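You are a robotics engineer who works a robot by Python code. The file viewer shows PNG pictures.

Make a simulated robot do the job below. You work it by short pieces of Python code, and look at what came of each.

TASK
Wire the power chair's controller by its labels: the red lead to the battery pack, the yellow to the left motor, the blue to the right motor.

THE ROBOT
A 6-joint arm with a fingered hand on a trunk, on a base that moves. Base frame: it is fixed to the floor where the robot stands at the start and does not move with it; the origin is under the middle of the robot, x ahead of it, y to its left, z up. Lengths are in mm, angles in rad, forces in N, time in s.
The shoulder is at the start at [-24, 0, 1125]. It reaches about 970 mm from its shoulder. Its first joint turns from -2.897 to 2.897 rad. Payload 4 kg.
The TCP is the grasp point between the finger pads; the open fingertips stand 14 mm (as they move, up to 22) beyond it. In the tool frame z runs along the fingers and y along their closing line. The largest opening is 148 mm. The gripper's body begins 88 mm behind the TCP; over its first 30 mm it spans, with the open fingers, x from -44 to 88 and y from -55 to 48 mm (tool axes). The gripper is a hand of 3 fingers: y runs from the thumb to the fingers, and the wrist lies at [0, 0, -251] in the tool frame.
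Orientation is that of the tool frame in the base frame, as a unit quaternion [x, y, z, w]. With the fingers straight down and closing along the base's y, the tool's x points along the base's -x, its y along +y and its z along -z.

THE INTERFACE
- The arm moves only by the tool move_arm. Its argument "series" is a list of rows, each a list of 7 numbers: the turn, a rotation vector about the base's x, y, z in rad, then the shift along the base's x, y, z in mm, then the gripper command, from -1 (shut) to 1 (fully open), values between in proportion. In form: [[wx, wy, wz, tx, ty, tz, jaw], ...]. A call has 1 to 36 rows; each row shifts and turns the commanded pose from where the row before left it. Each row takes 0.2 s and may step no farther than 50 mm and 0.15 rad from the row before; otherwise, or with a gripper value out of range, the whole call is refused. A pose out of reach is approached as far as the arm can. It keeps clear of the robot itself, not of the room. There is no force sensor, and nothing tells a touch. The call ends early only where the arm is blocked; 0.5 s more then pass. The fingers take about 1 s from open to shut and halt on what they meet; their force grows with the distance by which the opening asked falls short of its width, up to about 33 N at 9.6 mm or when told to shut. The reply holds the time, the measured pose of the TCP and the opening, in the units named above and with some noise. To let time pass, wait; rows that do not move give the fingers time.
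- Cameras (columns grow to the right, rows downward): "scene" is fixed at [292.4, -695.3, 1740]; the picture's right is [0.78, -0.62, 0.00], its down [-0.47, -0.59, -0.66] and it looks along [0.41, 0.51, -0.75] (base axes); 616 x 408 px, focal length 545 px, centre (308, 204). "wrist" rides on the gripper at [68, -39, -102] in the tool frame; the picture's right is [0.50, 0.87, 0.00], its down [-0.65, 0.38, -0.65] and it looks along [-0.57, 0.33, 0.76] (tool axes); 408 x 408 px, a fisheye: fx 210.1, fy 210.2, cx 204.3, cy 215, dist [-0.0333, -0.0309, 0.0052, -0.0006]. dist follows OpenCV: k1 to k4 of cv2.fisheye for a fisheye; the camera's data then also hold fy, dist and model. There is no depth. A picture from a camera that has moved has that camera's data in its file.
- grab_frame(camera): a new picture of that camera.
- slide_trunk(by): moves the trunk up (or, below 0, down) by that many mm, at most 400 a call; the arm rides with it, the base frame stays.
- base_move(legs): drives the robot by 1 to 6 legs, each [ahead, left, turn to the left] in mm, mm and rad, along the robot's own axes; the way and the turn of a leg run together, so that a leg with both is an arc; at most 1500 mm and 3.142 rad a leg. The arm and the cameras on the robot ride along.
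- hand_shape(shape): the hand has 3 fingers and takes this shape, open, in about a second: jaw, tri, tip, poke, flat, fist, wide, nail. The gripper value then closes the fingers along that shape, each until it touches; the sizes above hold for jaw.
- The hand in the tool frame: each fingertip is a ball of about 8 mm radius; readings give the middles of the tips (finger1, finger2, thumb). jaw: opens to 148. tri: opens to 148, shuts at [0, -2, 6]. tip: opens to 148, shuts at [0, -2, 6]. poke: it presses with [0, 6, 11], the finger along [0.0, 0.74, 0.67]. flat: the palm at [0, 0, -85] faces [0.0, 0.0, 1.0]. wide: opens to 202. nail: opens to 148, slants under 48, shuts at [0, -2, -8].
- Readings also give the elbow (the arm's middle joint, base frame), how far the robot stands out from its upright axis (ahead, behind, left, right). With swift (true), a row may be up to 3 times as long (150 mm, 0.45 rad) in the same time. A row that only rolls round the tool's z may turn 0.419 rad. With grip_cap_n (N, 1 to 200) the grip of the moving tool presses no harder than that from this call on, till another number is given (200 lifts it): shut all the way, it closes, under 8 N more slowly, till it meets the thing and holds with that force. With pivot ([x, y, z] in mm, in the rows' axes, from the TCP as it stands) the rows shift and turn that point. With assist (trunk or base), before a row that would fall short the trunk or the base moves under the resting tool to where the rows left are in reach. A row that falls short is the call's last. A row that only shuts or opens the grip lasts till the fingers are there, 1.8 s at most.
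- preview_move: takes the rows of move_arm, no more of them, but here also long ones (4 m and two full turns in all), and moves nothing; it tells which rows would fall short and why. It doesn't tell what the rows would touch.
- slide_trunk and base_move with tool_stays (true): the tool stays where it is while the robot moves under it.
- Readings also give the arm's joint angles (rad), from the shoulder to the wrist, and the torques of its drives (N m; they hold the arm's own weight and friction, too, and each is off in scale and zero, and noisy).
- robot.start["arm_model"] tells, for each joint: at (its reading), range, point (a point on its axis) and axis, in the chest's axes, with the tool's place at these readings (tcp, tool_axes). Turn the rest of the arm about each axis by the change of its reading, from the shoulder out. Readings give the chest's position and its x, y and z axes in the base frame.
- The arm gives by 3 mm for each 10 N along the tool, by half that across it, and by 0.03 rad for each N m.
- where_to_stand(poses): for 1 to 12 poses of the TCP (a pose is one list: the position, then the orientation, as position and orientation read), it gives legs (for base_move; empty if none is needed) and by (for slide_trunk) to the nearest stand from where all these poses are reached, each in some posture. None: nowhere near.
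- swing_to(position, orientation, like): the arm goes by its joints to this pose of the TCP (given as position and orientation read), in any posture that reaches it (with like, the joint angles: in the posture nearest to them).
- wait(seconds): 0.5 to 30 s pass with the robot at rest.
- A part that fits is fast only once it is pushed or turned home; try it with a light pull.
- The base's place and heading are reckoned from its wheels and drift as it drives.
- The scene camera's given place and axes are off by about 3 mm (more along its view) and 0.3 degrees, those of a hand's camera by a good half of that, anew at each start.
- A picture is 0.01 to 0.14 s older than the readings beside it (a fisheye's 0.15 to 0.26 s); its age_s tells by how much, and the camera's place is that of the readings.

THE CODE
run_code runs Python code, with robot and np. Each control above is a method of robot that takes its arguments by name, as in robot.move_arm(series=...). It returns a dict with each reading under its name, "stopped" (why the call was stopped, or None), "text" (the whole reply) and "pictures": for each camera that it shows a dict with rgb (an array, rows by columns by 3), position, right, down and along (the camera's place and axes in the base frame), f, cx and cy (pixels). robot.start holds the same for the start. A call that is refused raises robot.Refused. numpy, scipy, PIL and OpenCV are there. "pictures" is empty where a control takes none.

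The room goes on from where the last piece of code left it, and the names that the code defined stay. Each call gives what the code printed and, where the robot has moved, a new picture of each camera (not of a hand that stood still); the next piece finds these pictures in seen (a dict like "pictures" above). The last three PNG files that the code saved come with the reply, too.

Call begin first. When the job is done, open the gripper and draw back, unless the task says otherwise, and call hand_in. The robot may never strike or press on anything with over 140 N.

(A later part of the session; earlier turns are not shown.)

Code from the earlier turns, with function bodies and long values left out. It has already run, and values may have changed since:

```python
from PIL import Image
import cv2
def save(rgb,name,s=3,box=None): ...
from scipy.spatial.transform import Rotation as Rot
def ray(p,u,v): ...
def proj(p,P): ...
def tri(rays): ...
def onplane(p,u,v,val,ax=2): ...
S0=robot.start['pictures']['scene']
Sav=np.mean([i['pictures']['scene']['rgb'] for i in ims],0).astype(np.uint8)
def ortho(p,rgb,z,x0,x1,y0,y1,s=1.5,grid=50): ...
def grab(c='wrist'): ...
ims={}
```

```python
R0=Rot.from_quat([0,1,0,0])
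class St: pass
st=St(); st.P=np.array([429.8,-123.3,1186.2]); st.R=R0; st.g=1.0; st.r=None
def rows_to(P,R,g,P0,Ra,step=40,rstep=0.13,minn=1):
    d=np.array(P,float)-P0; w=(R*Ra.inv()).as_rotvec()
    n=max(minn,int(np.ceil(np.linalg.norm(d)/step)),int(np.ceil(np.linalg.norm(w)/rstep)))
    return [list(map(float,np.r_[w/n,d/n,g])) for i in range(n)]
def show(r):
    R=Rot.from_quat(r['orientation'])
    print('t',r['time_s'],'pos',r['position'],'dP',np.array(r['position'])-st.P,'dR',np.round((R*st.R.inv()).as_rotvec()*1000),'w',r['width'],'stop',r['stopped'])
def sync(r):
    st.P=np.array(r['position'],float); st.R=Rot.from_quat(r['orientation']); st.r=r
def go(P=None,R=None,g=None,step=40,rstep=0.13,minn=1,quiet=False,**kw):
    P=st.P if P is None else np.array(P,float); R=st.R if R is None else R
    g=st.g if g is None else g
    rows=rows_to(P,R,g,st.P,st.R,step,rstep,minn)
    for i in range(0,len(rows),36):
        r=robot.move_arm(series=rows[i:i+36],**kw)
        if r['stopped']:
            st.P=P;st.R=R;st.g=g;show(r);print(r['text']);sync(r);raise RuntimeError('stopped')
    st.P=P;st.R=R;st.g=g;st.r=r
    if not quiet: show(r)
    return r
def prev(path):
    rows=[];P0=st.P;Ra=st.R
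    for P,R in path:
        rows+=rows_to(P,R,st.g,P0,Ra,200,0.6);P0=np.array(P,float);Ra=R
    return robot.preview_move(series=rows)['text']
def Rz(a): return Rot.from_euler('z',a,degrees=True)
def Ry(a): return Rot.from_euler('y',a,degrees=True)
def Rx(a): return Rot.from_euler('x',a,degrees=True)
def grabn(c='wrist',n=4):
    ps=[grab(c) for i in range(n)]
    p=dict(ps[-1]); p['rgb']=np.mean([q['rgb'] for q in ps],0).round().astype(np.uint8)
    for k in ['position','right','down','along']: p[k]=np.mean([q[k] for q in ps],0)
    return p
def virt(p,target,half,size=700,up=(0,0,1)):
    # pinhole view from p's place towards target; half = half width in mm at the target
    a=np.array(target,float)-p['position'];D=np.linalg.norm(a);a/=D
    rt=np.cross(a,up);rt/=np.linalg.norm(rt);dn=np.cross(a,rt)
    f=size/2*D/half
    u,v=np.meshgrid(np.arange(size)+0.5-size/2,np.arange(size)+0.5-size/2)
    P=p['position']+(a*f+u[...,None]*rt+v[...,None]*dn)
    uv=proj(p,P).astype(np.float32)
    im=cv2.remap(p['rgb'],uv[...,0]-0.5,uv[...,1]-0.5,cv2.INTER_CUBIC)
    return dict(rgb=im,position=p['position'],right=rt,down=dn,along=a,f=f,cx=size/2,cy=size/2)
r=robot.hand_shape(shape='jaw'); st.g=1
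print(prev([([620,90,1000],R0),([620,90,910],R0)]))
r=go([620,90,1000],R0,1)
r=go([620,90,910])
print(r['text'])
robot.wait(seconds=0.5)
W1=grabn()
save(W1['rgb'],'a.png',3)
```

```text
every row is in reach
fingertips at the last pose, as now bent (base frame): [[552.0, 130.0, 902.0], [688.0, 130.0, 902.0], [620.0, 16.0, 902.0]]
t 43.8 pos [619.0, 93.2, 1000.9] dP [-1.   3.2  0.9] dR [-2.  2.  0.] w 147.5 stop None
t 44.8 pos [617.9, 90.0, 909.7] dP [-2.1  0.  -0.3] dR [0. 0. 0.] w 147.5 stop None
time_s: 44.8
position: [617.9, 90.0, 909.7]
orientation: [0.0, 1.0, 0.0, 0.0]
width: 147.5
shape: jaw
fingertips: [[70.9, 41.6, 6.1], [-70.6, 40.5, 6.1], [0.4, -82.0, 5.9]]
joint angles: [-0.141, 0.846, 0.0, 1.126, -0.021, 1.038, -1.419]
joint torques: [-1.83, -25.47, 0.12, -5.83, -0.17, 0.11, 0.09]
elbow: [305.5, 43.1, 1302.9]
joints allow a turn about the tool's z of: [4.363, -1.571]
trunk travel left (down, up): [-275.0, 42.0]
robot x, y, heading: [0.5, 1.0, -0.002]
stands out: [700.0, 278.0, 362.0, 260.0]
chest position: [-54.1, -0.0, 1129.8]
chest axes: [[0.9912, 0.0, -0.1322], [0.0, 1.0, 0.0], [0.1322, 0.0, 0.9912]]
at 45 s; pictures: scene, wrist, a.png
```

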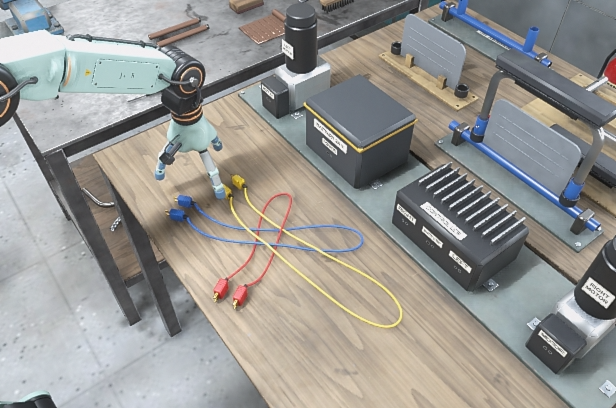

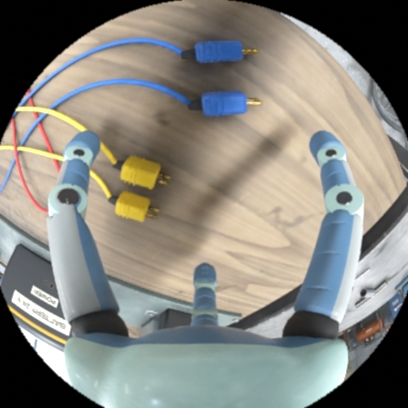

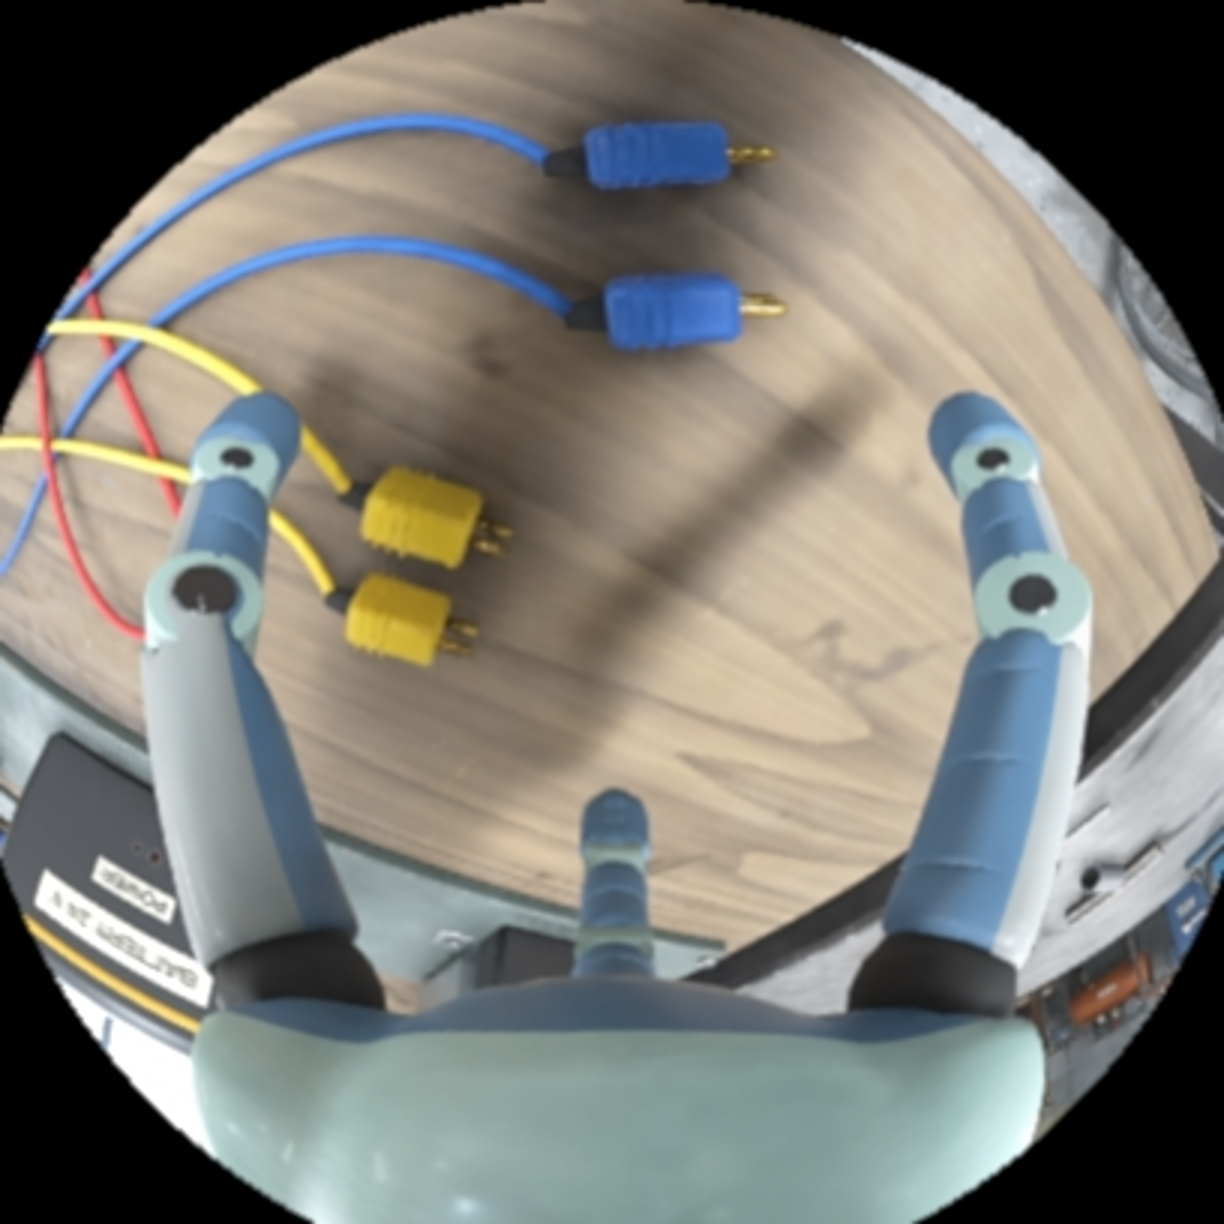

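```python
V1=virt(W1,[665,55,865],45,800); 
r=go([560,110,905],Rz(-20)*Ry(-15)*R0); robot.wait(seconds=0.5); W2=grabn()
r=go([570,150,905],Rz(-75)*R0); robot.wait(seconds=0.5); W3=grabn()
Image.fromarray(np.hstack([virt(W,[665,55,865],45,600)['rgb'] for W in (W1,W2,W3)])).save('a.png')
Image.fromarray(np.hstack([virt(W,[548,68,865],45,600)['rgb'] for W in (W1,W2,W3)])).save('b.png')
Image.fromarray(np.hstack([ortho(W,W['rgb'],875,500,720,0,130,4,10) for W in (W1,W2,W3)])).save('c.png')
```

```text
t 46.7 pos [558.3, 109.0, 904.4] dP [-1.7 -1.  -0.6] dR [ 2.  1. -2.] w 147.5 stop None
t 49.1 pos [568.3, 150.1, 904.4] dP [-1.7  0.1 -0.6] dR [ 0.  0. -4.] w 147.5 stop None
at 50 s; pictures: scene, wrist, a.png, b.png, c.png
```

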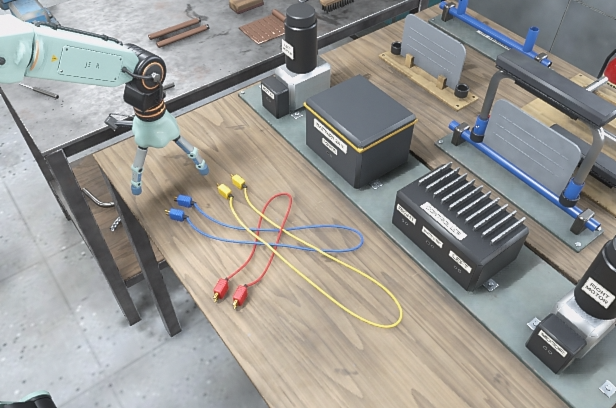

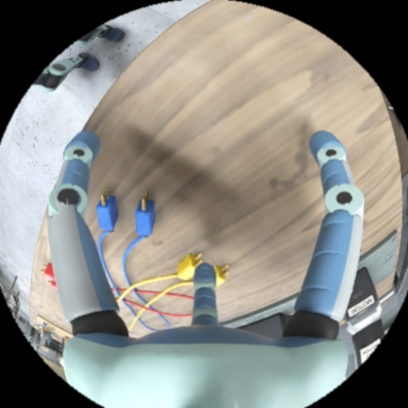

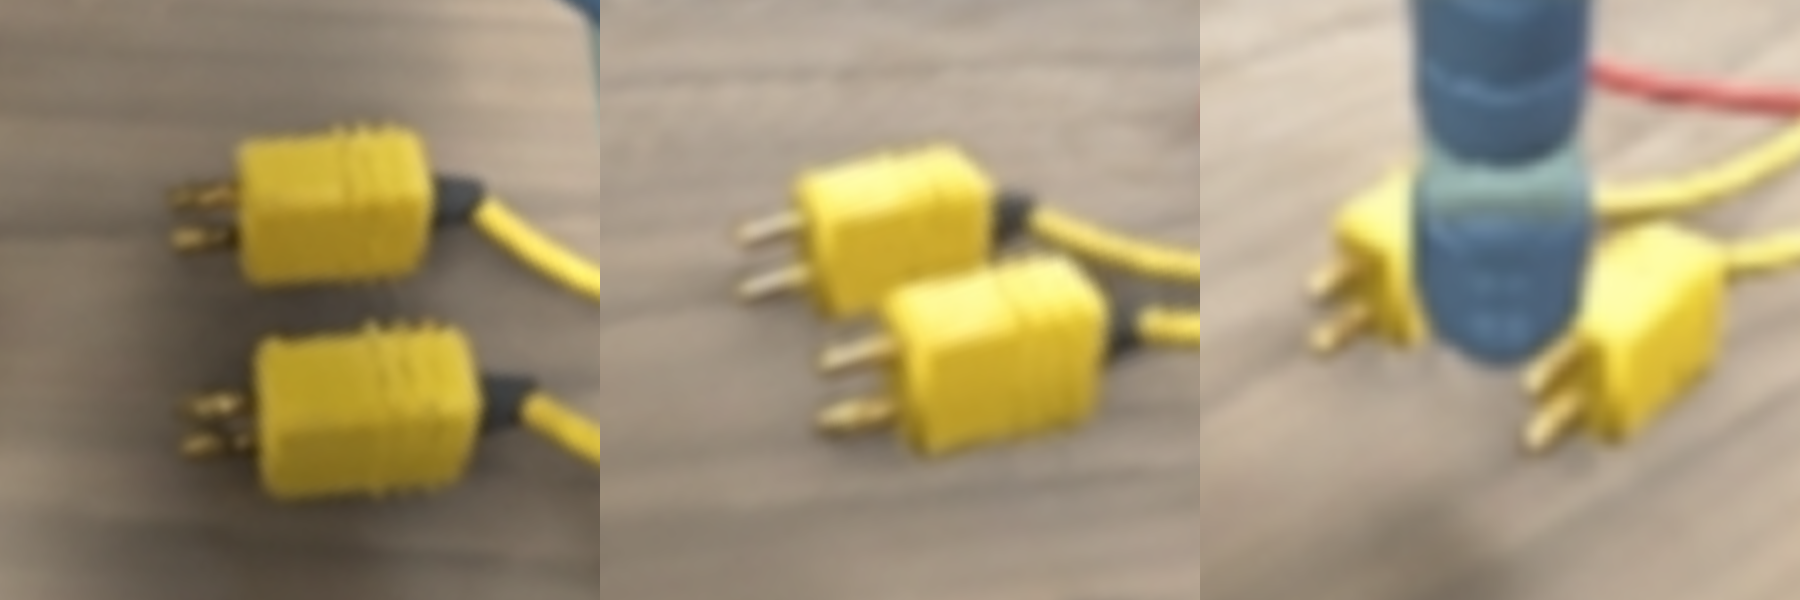

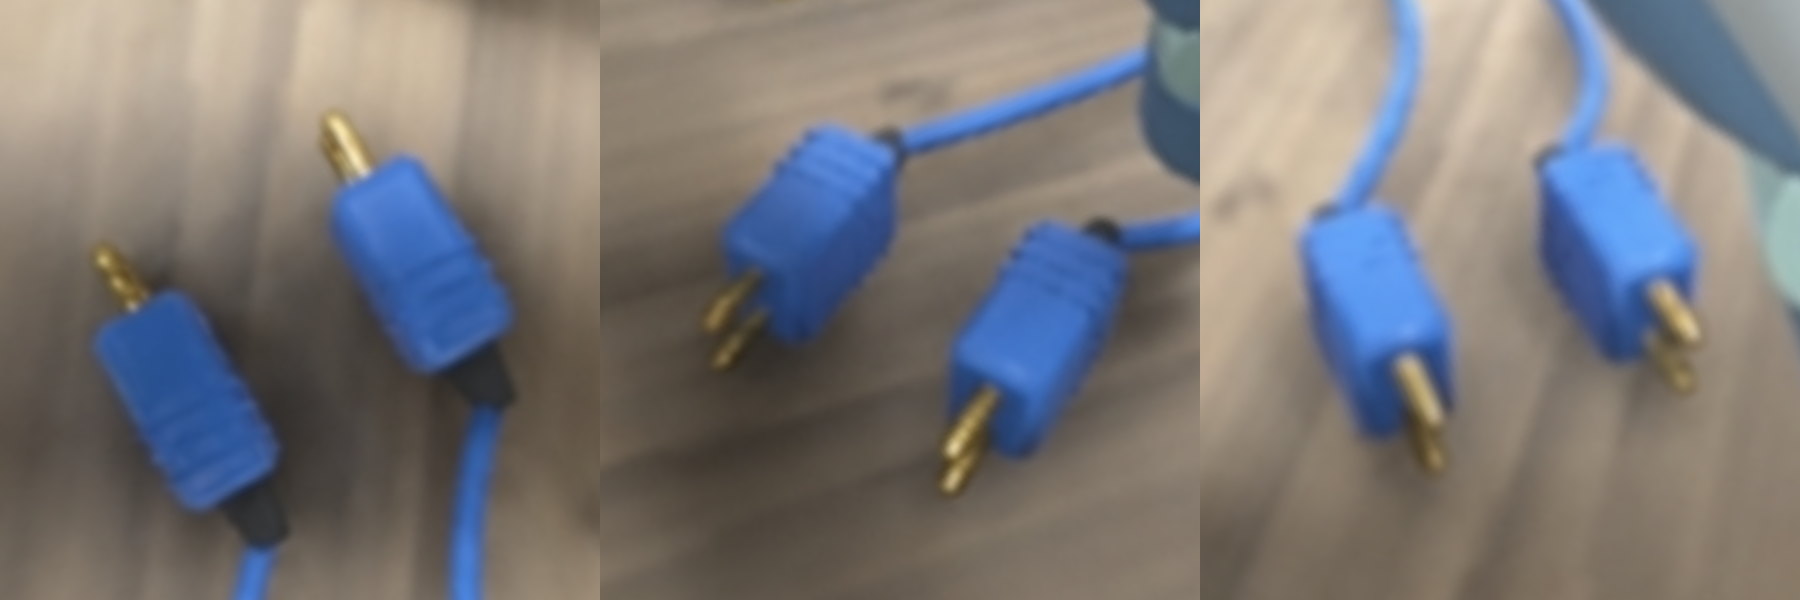

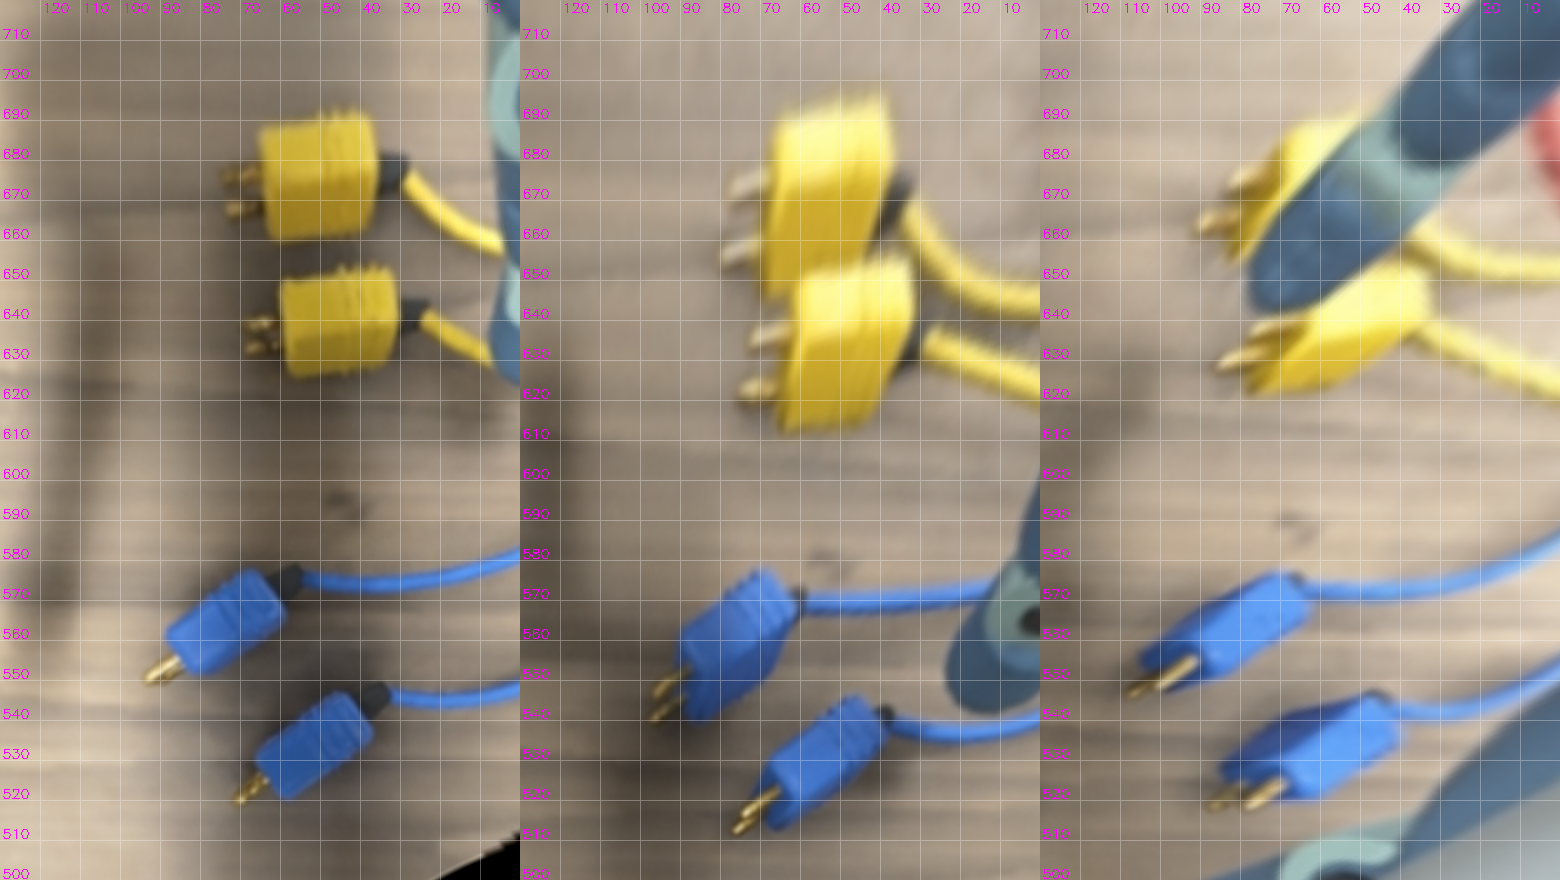

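```python
r=go([620,100,960],R0)
Rl=Ry(-20)*R0
print(prev([([770,190,930],Rl)]))
r=go([770,200,930],Rl); robot.wait(seconds=0.5); W4=grabn()
r=go([770,-30,930],Rl); robot.wait(seconds=0.5); W5=grabn()
save(np.hstack([W4['rgb'],W5['rgb']]),'a.png',2.2)
Image.fromarray(np.hstack([virt(W4,[885,205,905],60,800)['rgb'],virt(W5,[880,-32,905],60,800)['rgb']])).save('b.png')
```

```text
t 52.2 pos [620.8, 101.0, 960.5] dP [0.8 1.  0.5] dR [-2.  0.  2.] w 147.5 stop None
would fall short: row 1 (row 1: the arm is stretched; short by 20.0 mm and 0.035 rad; no clear posture reaches the last pose from here; it does with the base 100.0 mm ahead and 0.0 to the left; it does with the tool turned by [0.349, -0.367, 0.122] rad about the base axes; with assist the robot looks for a place from which the rows are in reach)
fingertips at the last pose, as now bent (base frame): [[704.0, 232.0, 900.0], [837.0, 232.0, 948.0], [771.0, 109.0, 924.0]]
t 53.7 pos [744.2, 185.5, 935.7] dP [-25.8 -14.5   5.7] dR [ 3. 58.  7.] w 147.1 stop None
t 55.9 pos [741.1, -46.7, 935.3] dP [-28.9 -16.7   5.3] dR [ 4. 62.  3.] w 147.1 stop None
at 56 s; pictures: scene, wrist, a.png, b.png
```

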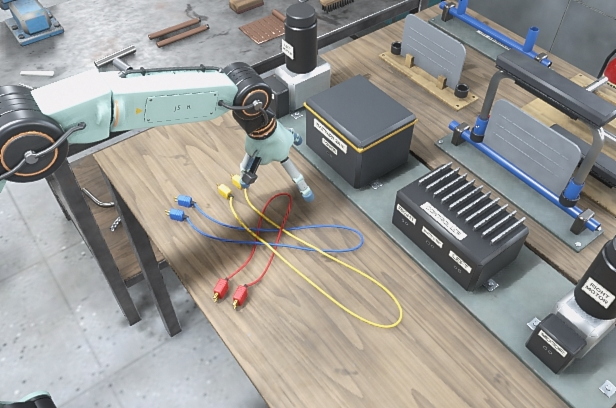

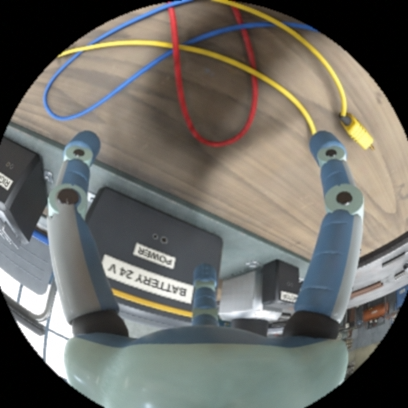

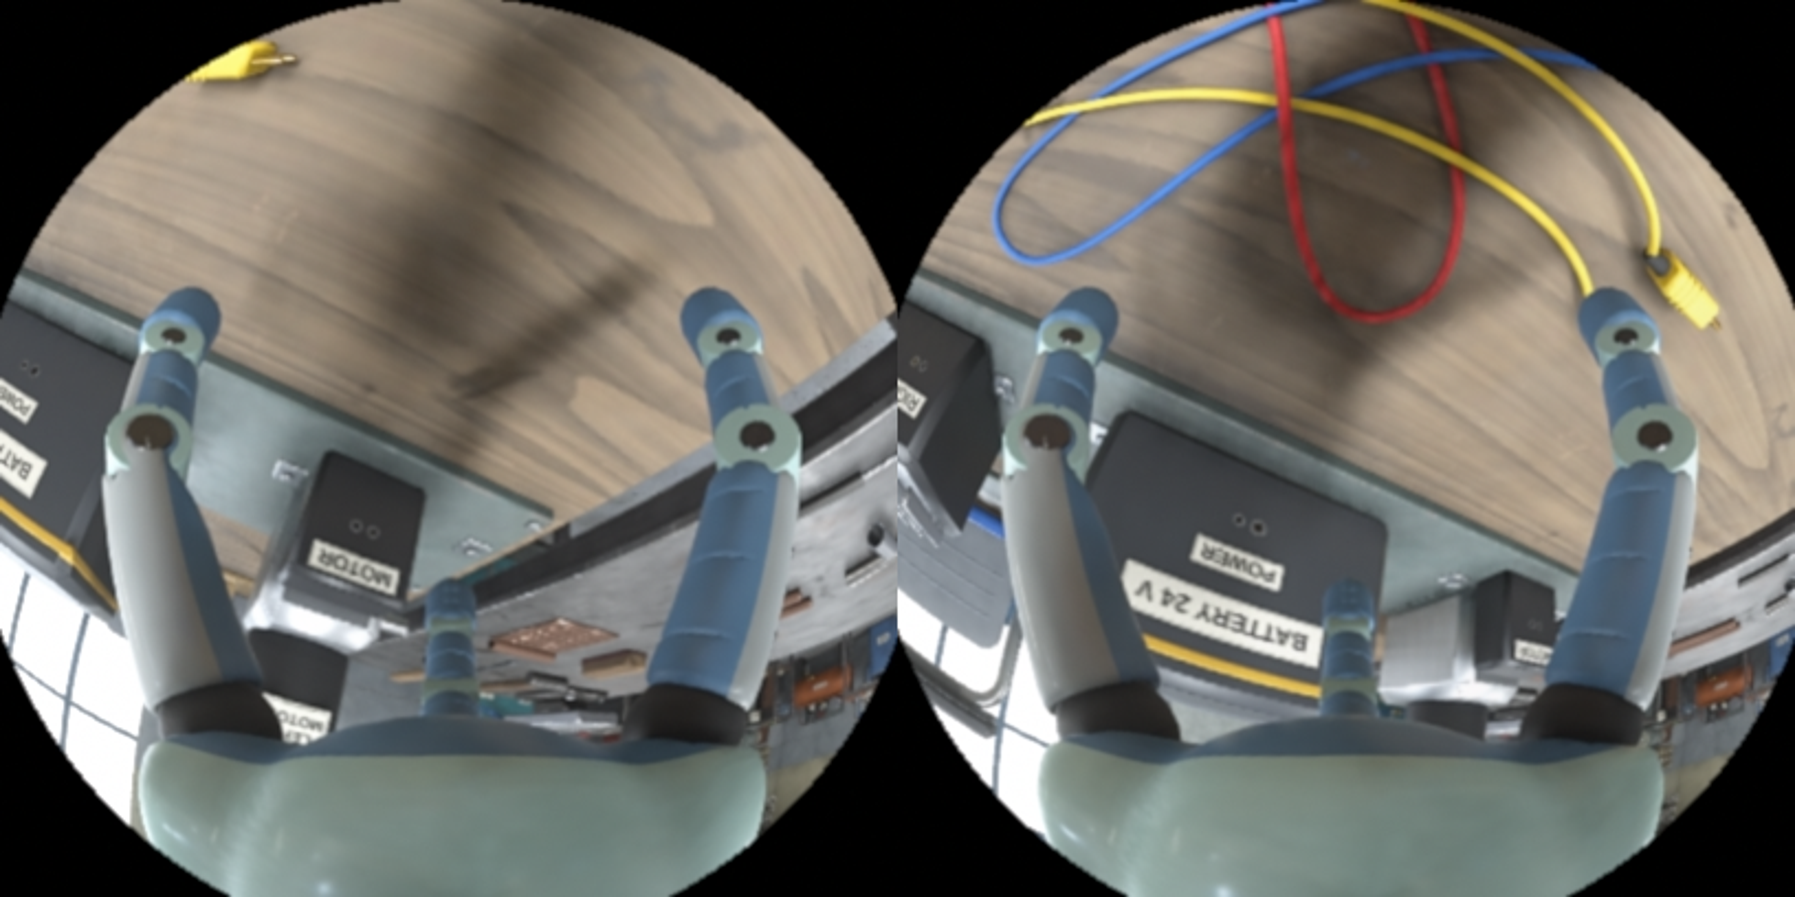

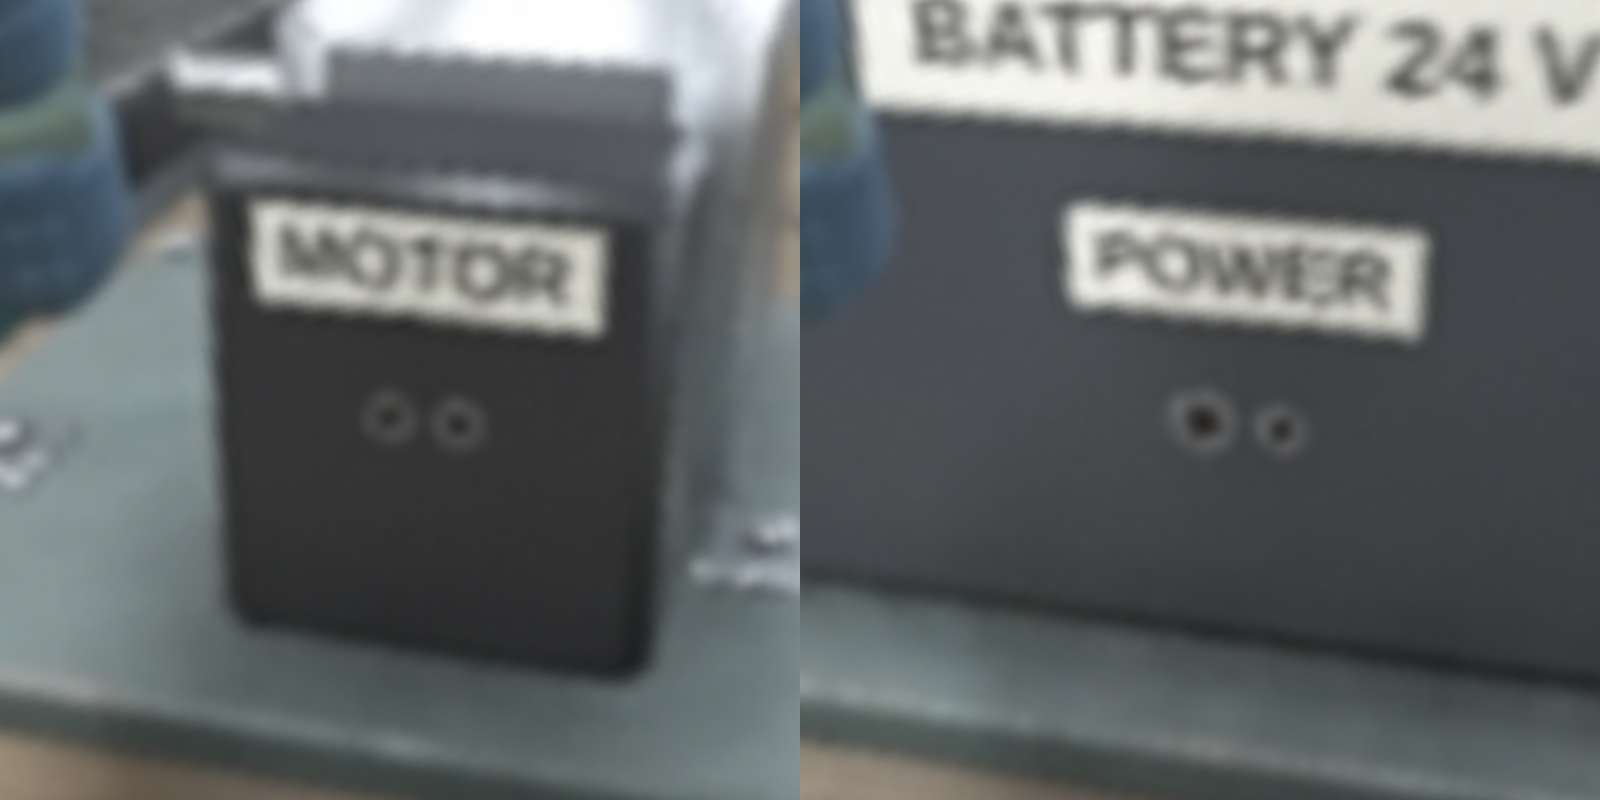

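```python
sync(robot.wait(seconds=0.5))
def go(P=None,R=None,g=None,step=40,rstep=0.13,minn=1,quiet=False,tol=8,**kw):
    P=st.P if P is None else np.array(P,float); R=st.R if R is None else R
    g=st.g if g is None else g
    rows=rows_to(P,R,g,st.P,st.R,step,rstep,minn)
    for i in range(0,len(rows),36):
        r=robot.move_arm(series=rows[i:i+36],**kw)
        if r['stopped'] or 'short' in r['text']:
            st.P=P;st.R=R;st.g=g;show(r);print(r['text']);sync(r);raise RuntimeError('stopped')
    st.P=P;st.R=R;st.g=g;st.r=r
    if not quiet: show(r)
    if np.linalg.norm(np.array(r['position'])-P)>tol: print(r['text']);sync(r);raise RuntimeError('off')
    return r
r=go([520,-80,1050],R0)
r=robot.base_move(legs=[[130,-100,0]])
print(r['text']); sync(r)
```

```text
t 58.9 pos [520.5, -79.7, 1048.0] dP [ 0.5  0.3 -2. ] dR [ 0. -4. -2.] w 147.1 stop None
time_s: 60.8
position: [646.2, -184.1, 1047.4]
orientation: [0.0, 1.0, 0.0, 0.002]
width: 147.1
shape: jaw
fingertips: [[70.9, 41.6, 6.1], [-70.6, 40.5, 6.1], [0.4, -82.0, 5.9]]
joint angles: [0.154, 0.414, 0.0, 1.517, 0.023, 1.077, -1.733]
joint torques: [-0.87, -19.64, 0.11, -5.8, -0.1, 0.18, -0.05]
elbow: [326.6, -130.9, 1427.1]
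trunk travel left (down, up): [-276.0, 41.0]
robot x, y, heading: [126.0, -108.3, -0.0]
stands out: [603.0, 277.0, 361.0, 260.0]
chest position: [72.4, -104.2, 1129.6]
chest axes: [[0.9913, 0.0018, -0.1316], [-0.0018, 1.0, 0.0003], [0.1316, 0.0, 0.9913]]
at 61 s; pictures: scene, wrist
```

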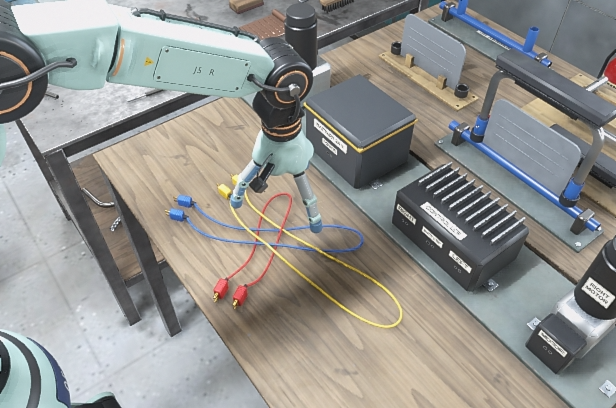

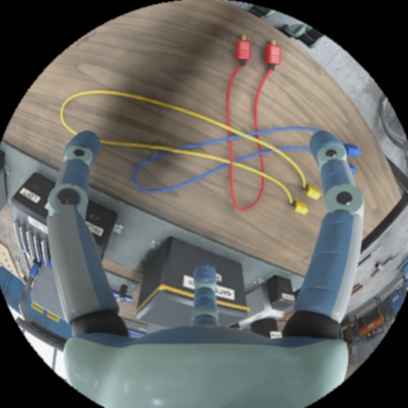

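```python
def snap(n=3):
    r=robot.wait(seconds=0.5); st.r=r
    p=grabn('wrist',n); p['tcp']=np.array(r['position']); p['R']=Rot.from_quat(r['orientation']); p['tips']=np.array(r['fingertips']); p['q']=r['joint angles']
    return p
Rl=Ry(-20)*R0
C=[]
for P,R in [([770,-260,935],Rl),([770,-340,935],Rl),([770,-400,935],Rz(-15)*Ry(-25)*R0)]:
    print(prev([(P,R)]).split('\n')[0])
    go(P,R); C.append(snap())
Image.fromarray(np.hstack([virt(W,[872,y,905],60,600)['rgb'] for W,y in zip(C,(-275,-348,-420))])).save('b.png')
```

```text
every row is in reach
t 62.4 pos [772.9, -258.4, 931.9] dP [ 2.9  1.6 -3.1] dR [1. 1. 4.] w 147.1 stop None
every row is in reach
t 63.8 pos [772.0, -339.9, 934.8] dP [ 2.   0.1 -0.2] dR [3. 1. 5.] w 147.1 stop None
every row is in reach
t 65.3 pos [770.9, -399.2, 935.0] dP [0.9 0.8 0. ] dR [2. 1. 3.] w 147.1 stop None
at 66 s; pictures: scene, wrist, b.png
```

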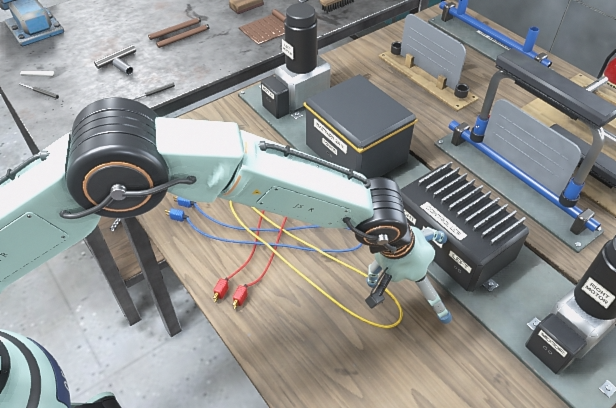

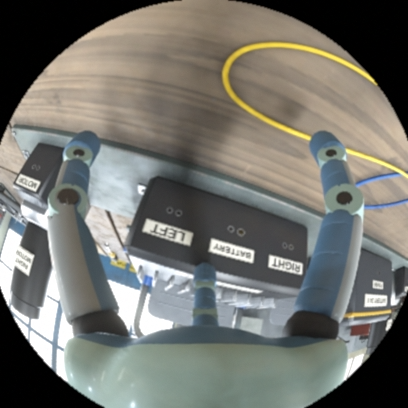

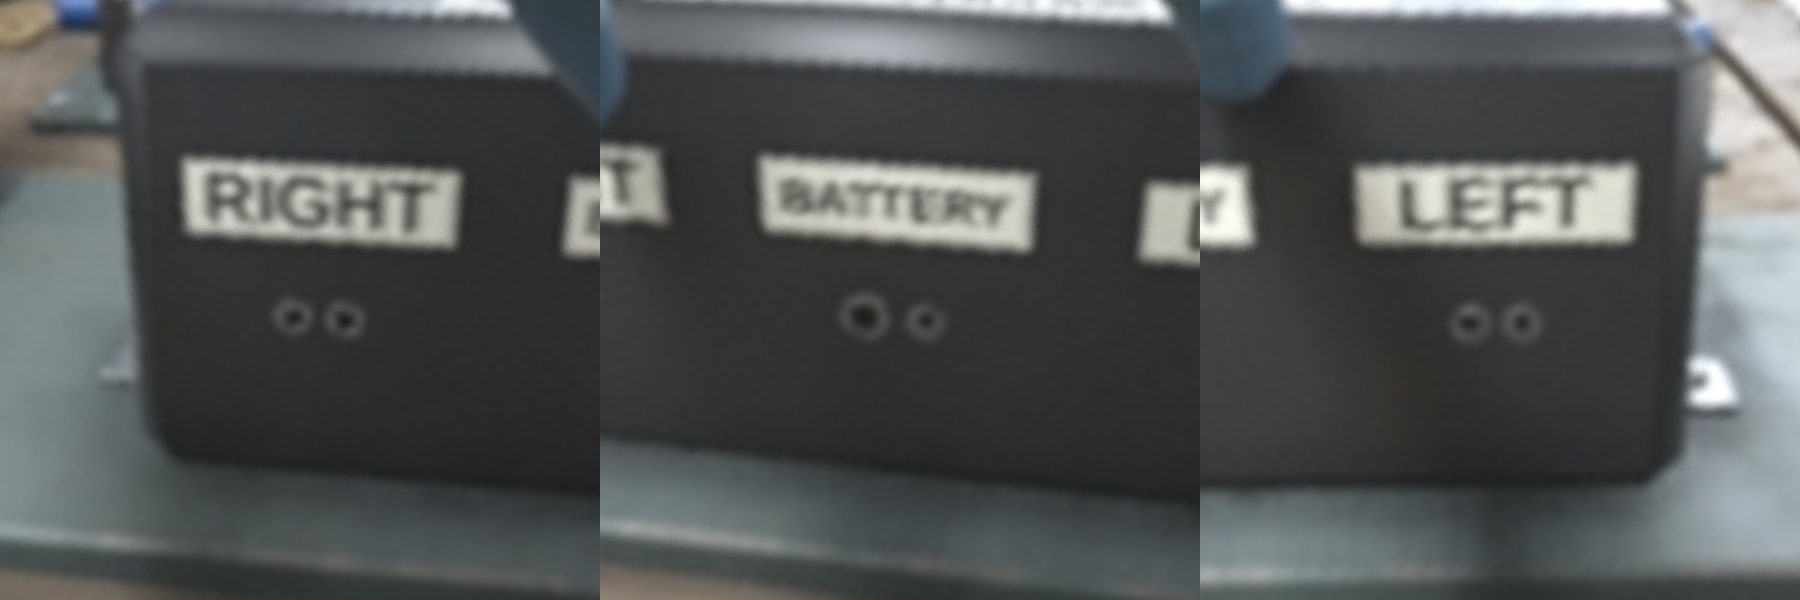

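```python
go([620,-280,960],R0)
K=[]
poses=[([560,-230,905],R0),([500,-200,920],Ry(-20)*R0),([510,-230,905],Rz(60)*R0),([540,-240,915],Rz(120)*R0),([580,-230,960],Rz(170)*R0),([530,-240,935],Rz(45)*Ry(-30)*R0),([530,-170,925],Rz(-45)*Ry(-20)*R0),([560,-230,1000],Rz(-80)*R0)]
for P,R in poses:
    t=prev([(P,R)]).split('\n')[0]; print(t)
    if 'short' in t: continue
    go(P,R); K.append(snap())
vs=[virt(W,[510,-186,865],45,450)['rgb'] for W in K]
while len(vs)<8: vs.append(vs[0]*0)
Image.fromarray(np.vstack([np.hstack(vs[:4]),np.hstack(vs[4:])])).save('b.png')
```

```text
t 67.2 pos [618.6, -279.6, 961.7] dP [-1.4  0.4  1.7] dR [-8.  0.  0.] w 147.1 stop None
every row is in reach
t 68.2 pos [557.7, -226.4, 907.0] dP [-2.3  3.6  2. ] dR [-8.  2.  0.] w 147.1 stop None
every row is in reach
t 69.9 pos [501.7, -198.0, 919.6] dP [ 1.7  2.  -0.4] dR [-4. 10. -1.] w 147.1 stop None
every row is in reach
t 72.7 pos [511.2, -228.2, 906.3] dP [1.2 1.8 1.3] dR [ 3. -1.  3.] w 147.1 stop None
would fall short: row 1, 2 (row 1: joint 6 at its end (1 is at the shoulder); short by 14.0 mm and 0.454 rad; another posture of the arm reaches the last pose; with assist the robot looks for a place from which the rows are in reach)
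would fall short: row 1, 2, 3, 4 (row 1: joint 6 at its end (1 is at the shoulder); short by 19.0 mm and 0.436 rad; another posture of the arm reaches the last pose; with assist the robot looks for a place from which the rows are in reach)
would fall short: row 1 (row 1: joint 6 at its end (1 is at the shoulder); short by 34.0 mm and 0.541 rad; another posture of the arm reaches the last pose; with assist the robot looks for a place from which the rows are in reach)
every row is in reach
t 76.5 pos [529.0, -166.8, 922.4] dP [-1.   3.2 -2.6] dR [-1. -1. -0.] w 147.1 stop None
every row is in reach
t 78.7 pos [558.8, -227.2, 1001.5] dP [-1.2  2.8  1.5] dR [-1. -2.  1.] w 147.1 stop None
at 79 s; pictures: scene, wrist, b.png
```

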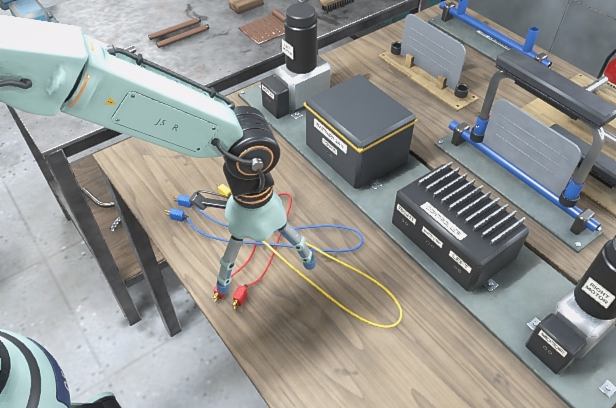

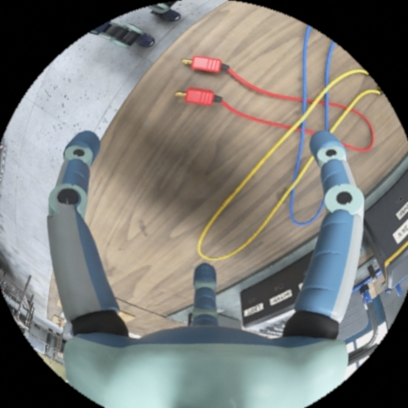

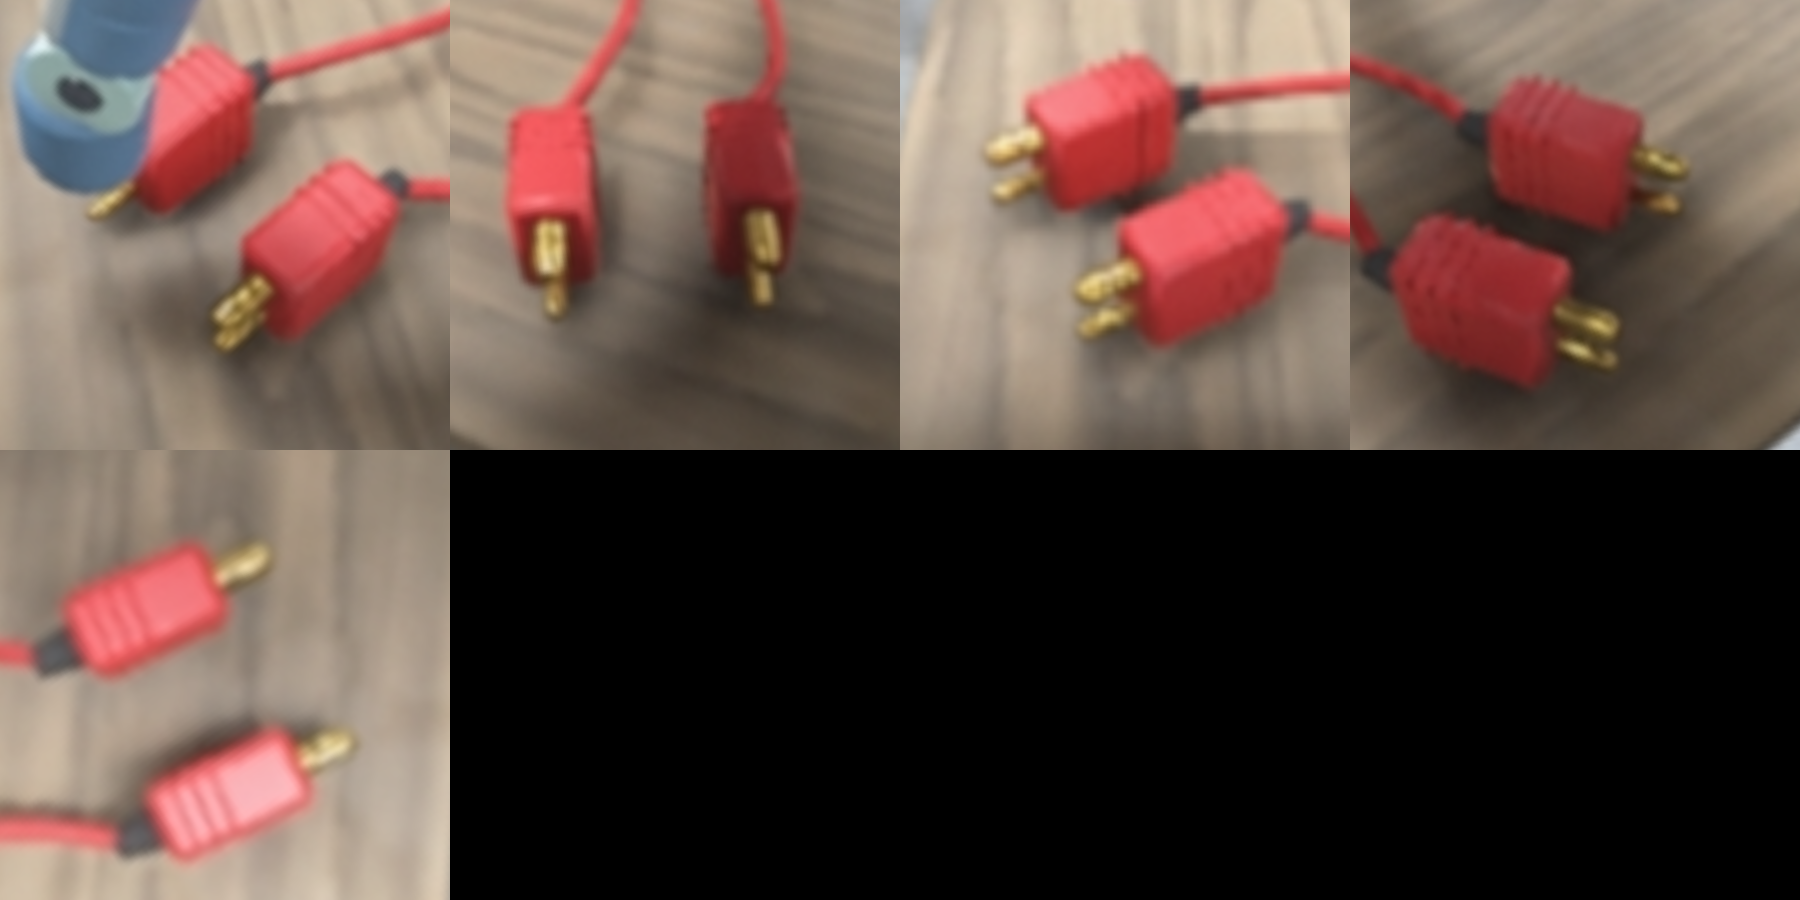

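```python
from scipy.optimize import least_squares
from scipy import ndimage as ndi
def corr(p,c):
    Rc=np.stack([p['right'],p['down'],p['along']],1)
    q=dict(p); q['position']=p['position']+Rc@c[:3]
    R2=Rc@Rot.from_rotvec(np.array(c[3:6])/1000).as_matrix()
    q['right'],q['down'],q['along']=R2.T
    return q
def prep(p,h=853):
    rgb=p['rgb'].astype(np.float32)
    g=np.log(rgb.mean(-1)+10)
    s=rgb.sum(-1)+1; rr=rgb[...,0]/s; bb=rgb[...,2]/s
    m=(rr>0.345)&(rr<0.43)&(bb>0.24)&(bb<0.32)&(s>120)
    m=ndi.binary_erosion(ndi.binary_opening(m,iterations=2),iterations=3)
    return g,m.astype(np.float32)
def orth(p,g,m,P,sig):
    uv=proj(p,P).astype(np.float32)-0.5
    a=ndi.map_coordinates(g,[uv[...,1],uv[...,0]],order=1); mm=ndi.map_coordinates(m,[uv[...,1],uv[...,0]],order=1)
    f=lambda s: cv2.GaussianBlur(a*mm,(0,0),s)/(cv2.GaussianBlur(mm,(0,0),s)+1e-3)
    return (f(sig)-f(sig*3)),mm
def calib(views,box,c0,sig,per=False):
    X,Y=np.meshgrid(np.arange(box[0],box[1],1.),np.arange(box[2],box[3],1.),indexing='ij')
    pre=[prep(v) for v in views]
    def ims(c):
        P=np.stack([X,Y,np.full_like(X,c[6])],-1)
        return [orth(corr(v,c),g,m,P,sig) for v,(g,m) in zip(views,pre)]
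    ms=[ndi.binary_erosion(m>0.99,iterations=3)&(np.hypot(X-v['position'][0],Y-v['position'][1])<1.3*(v['position'][2]-853)) for v,(a,m) in zip(views,ims(c0))]
    def res(c):
        I=[a for a,m in ims(c)];out=[]
        for i in range(len(I)):
            for j in range(i):
                k=(ms[i]&ms[j])[::2,::2]; out.append((I[i]-I[j])[::2,::2][k]*30)
        out.append(c[:3]/2.0*3); out.append(c[3:6]/3.5*3)
        return np.concatenate(out)
    def jac(c):
        r0=res(c);return np.stack([(res(c+np.eye(7)[k]*0.2)-res(c-np.eye(7)[k]*0.2))/0.4 for k in range(7)],1)
    s=least_squares(res,c0,jac=jac,loss='soft_l1',f_scale=0.5,max_nfev=15)
    return s,ims(s.x),ms
c=np.array([0,0,0,0,0,0,853.])
for sig in (3,1.8,1.2):
    s,I,ms=calib(K,(465,720,-400,-50),c,sig); c=s.x; print(sig,c,s.cost,len(s.fun))
cK=c.copy()
Image.fromarray(np.clip(128+np.vstack([np.hstack([(a*m) for (a,_),m in zip(I[:3],ms[:3])]),np.hstack([(a*m) for (a,_),m in zip(I[2:],ms[2:])])])*2500,0,255).astype(np.uint8)).resize((1575,765)).save('a.png')
c=np.array([0,0,0,0,0,0,853.])
for sig in (3,1.8,1.2):
    s,I,ms=calib([W1,W2,W3,W4,W5],(480,830,-100,300),c,sig); c=s.x; print(sig,c,s.cost,len(s.fun))
cW=c.copy()
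```

```text
3 [ -2.85   6.13  -8.59   8.95  17.96  -5.48 855.21] 10136.279452743984 52599
1.8 [ -2.67   5.2   -9.11   5.38  17.65  -7.07 854.99] 4367.981414164904 53261
1.2 [ -1.97   3.31  -6.91   3.58  13.37  -7.68 854.12] 2100.2218126644293 53309
3 [ -0.13   3.77  -4.6    1.32  -2.27  -0.04 856.81] 8502.19716985531 31645
1.8 [ -0.28   3.54  -5.03  -0.31  -1.32  -0.27 857.71] 3391.509137032995 32058
1.2 [ -0.13   3.66  -5.16   0.04  -1.82  -0.17 858.07] 1425.8054937148659 32099
at 79 s; pictures: a.png
```

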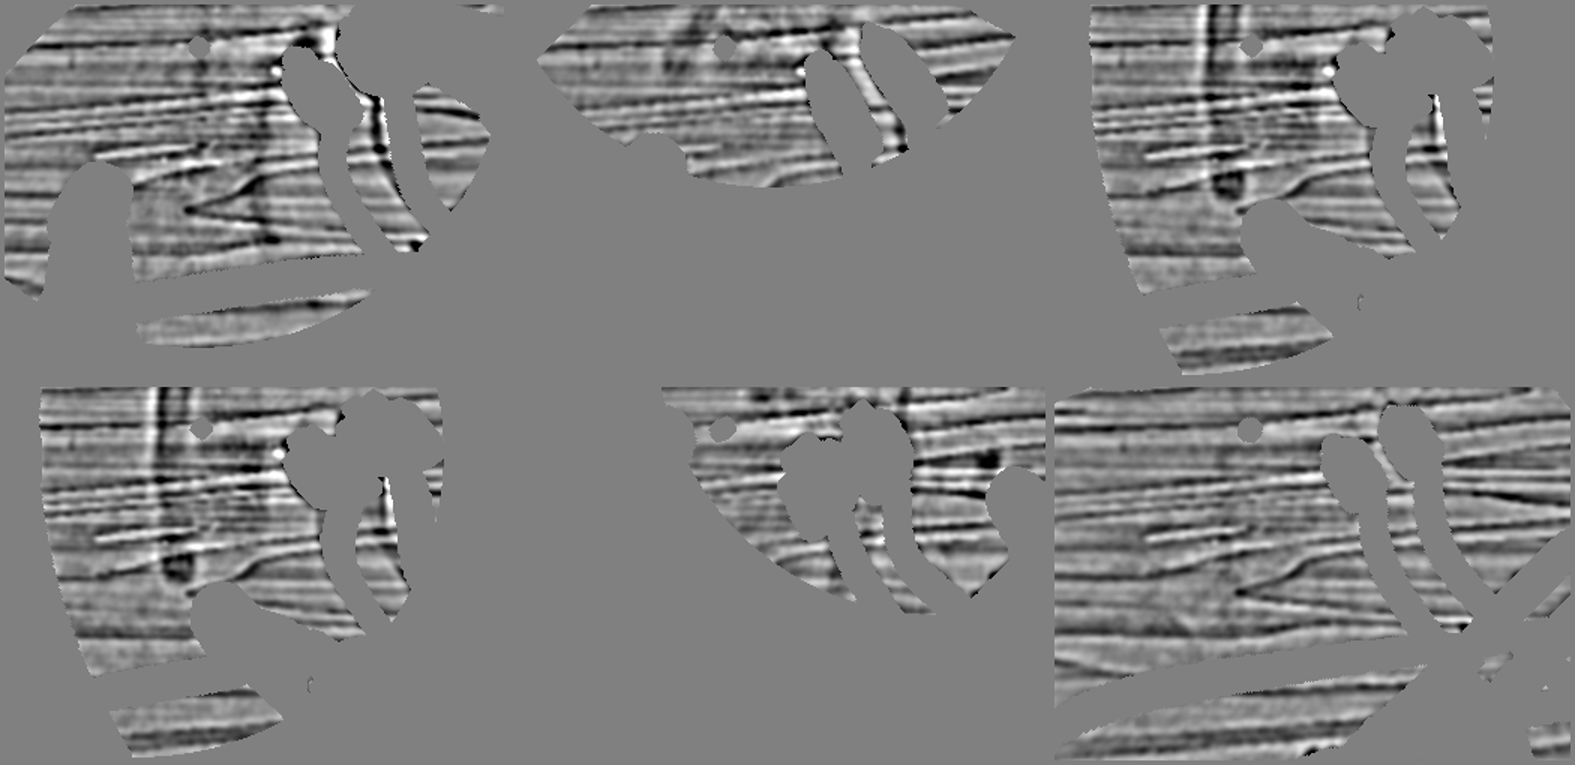

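```python
go([580,-330,930],R0,g=-0.6); robot.wait(seconds=1)
go([580,-330,880])
for z in np.arange(874,858,-1.0):
    r=go([580,-330,z],quiet=True); r=robot.wait(seconds=0.5)
    print(z,r['position'],np.array(r['fingertips'])[:,2],r['joint torques'][1],r['joint torques'][3])
    if z==874: d0=r['position'][2]-z
    if r['position'][2]-z-d0>1.8 or np.mean(np.array(r['fingertips'])[:,2])<3.5: break
go([580,-330,900])
```

```text
t 81.7 pos [578.3, -326.8, 927.8] dP [-1.7  3.2 -2.2] dR [ 2.  2. -2.] w 28.1 stop None
t 83.6 pos [578.5, -327.0, 877.6] dP [-1.5  3.  -2.4] dR [0. 2. 2.] w 29.0 stop None
874.0 [577.6, -327.0, 874.0] [6. 6. 6.] -21.44 -4.61
873.0 [577.4, -328.4, 871.1] [6. 6. 6.] -21.46 -4.68
872.0 [579.1, -329.4, 870.4] [6. 6. 6.] -21.79 -4.58
871.0 [579.1, -329.4, 870.4] [6. 6. 6.] -21.42 -4.64
870.0 [578.9, -327.4, 868.9] [6. 6. 6.] -21.82 -4.43
869.0 [580.2, -326.9, 867.2] [6. 6. 6.] -21.8 -4.62
868.0 [578.2, -328.8, 867.0] [6. 6. 6.] -21.5 -4.58
867.0 [579.9, -327.7, 865.7] [6.2 6.  6. ] -21.34 -4.09
866.0 [579.7, -329.0, 864.6] [6.2 6.2 6. ] -19.71 -3.98
865.0 [579.6, -328.9, 864.5] [6.2 6.5 6. ] -18.86 -3.12
864.0 [579.6, -328.5, 864.3] [6.2 6.5 6. ] -17.83 -2.66
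863.0 [579.4, -328.7, 864.7] [6.2 6.5 6. ] -15.87 -1.91
862.0 [579.3, -329.2, 864.4] [6.4 6.6 6. ] -15.52 -1.18
t 96.6 pos [580.0, -328.9, 897.4] dP [ 0.   1.1 -2.6] dR [0. 0. 0.] w 30.4 stop None
at 97 s; pictures: scene, wrist
```

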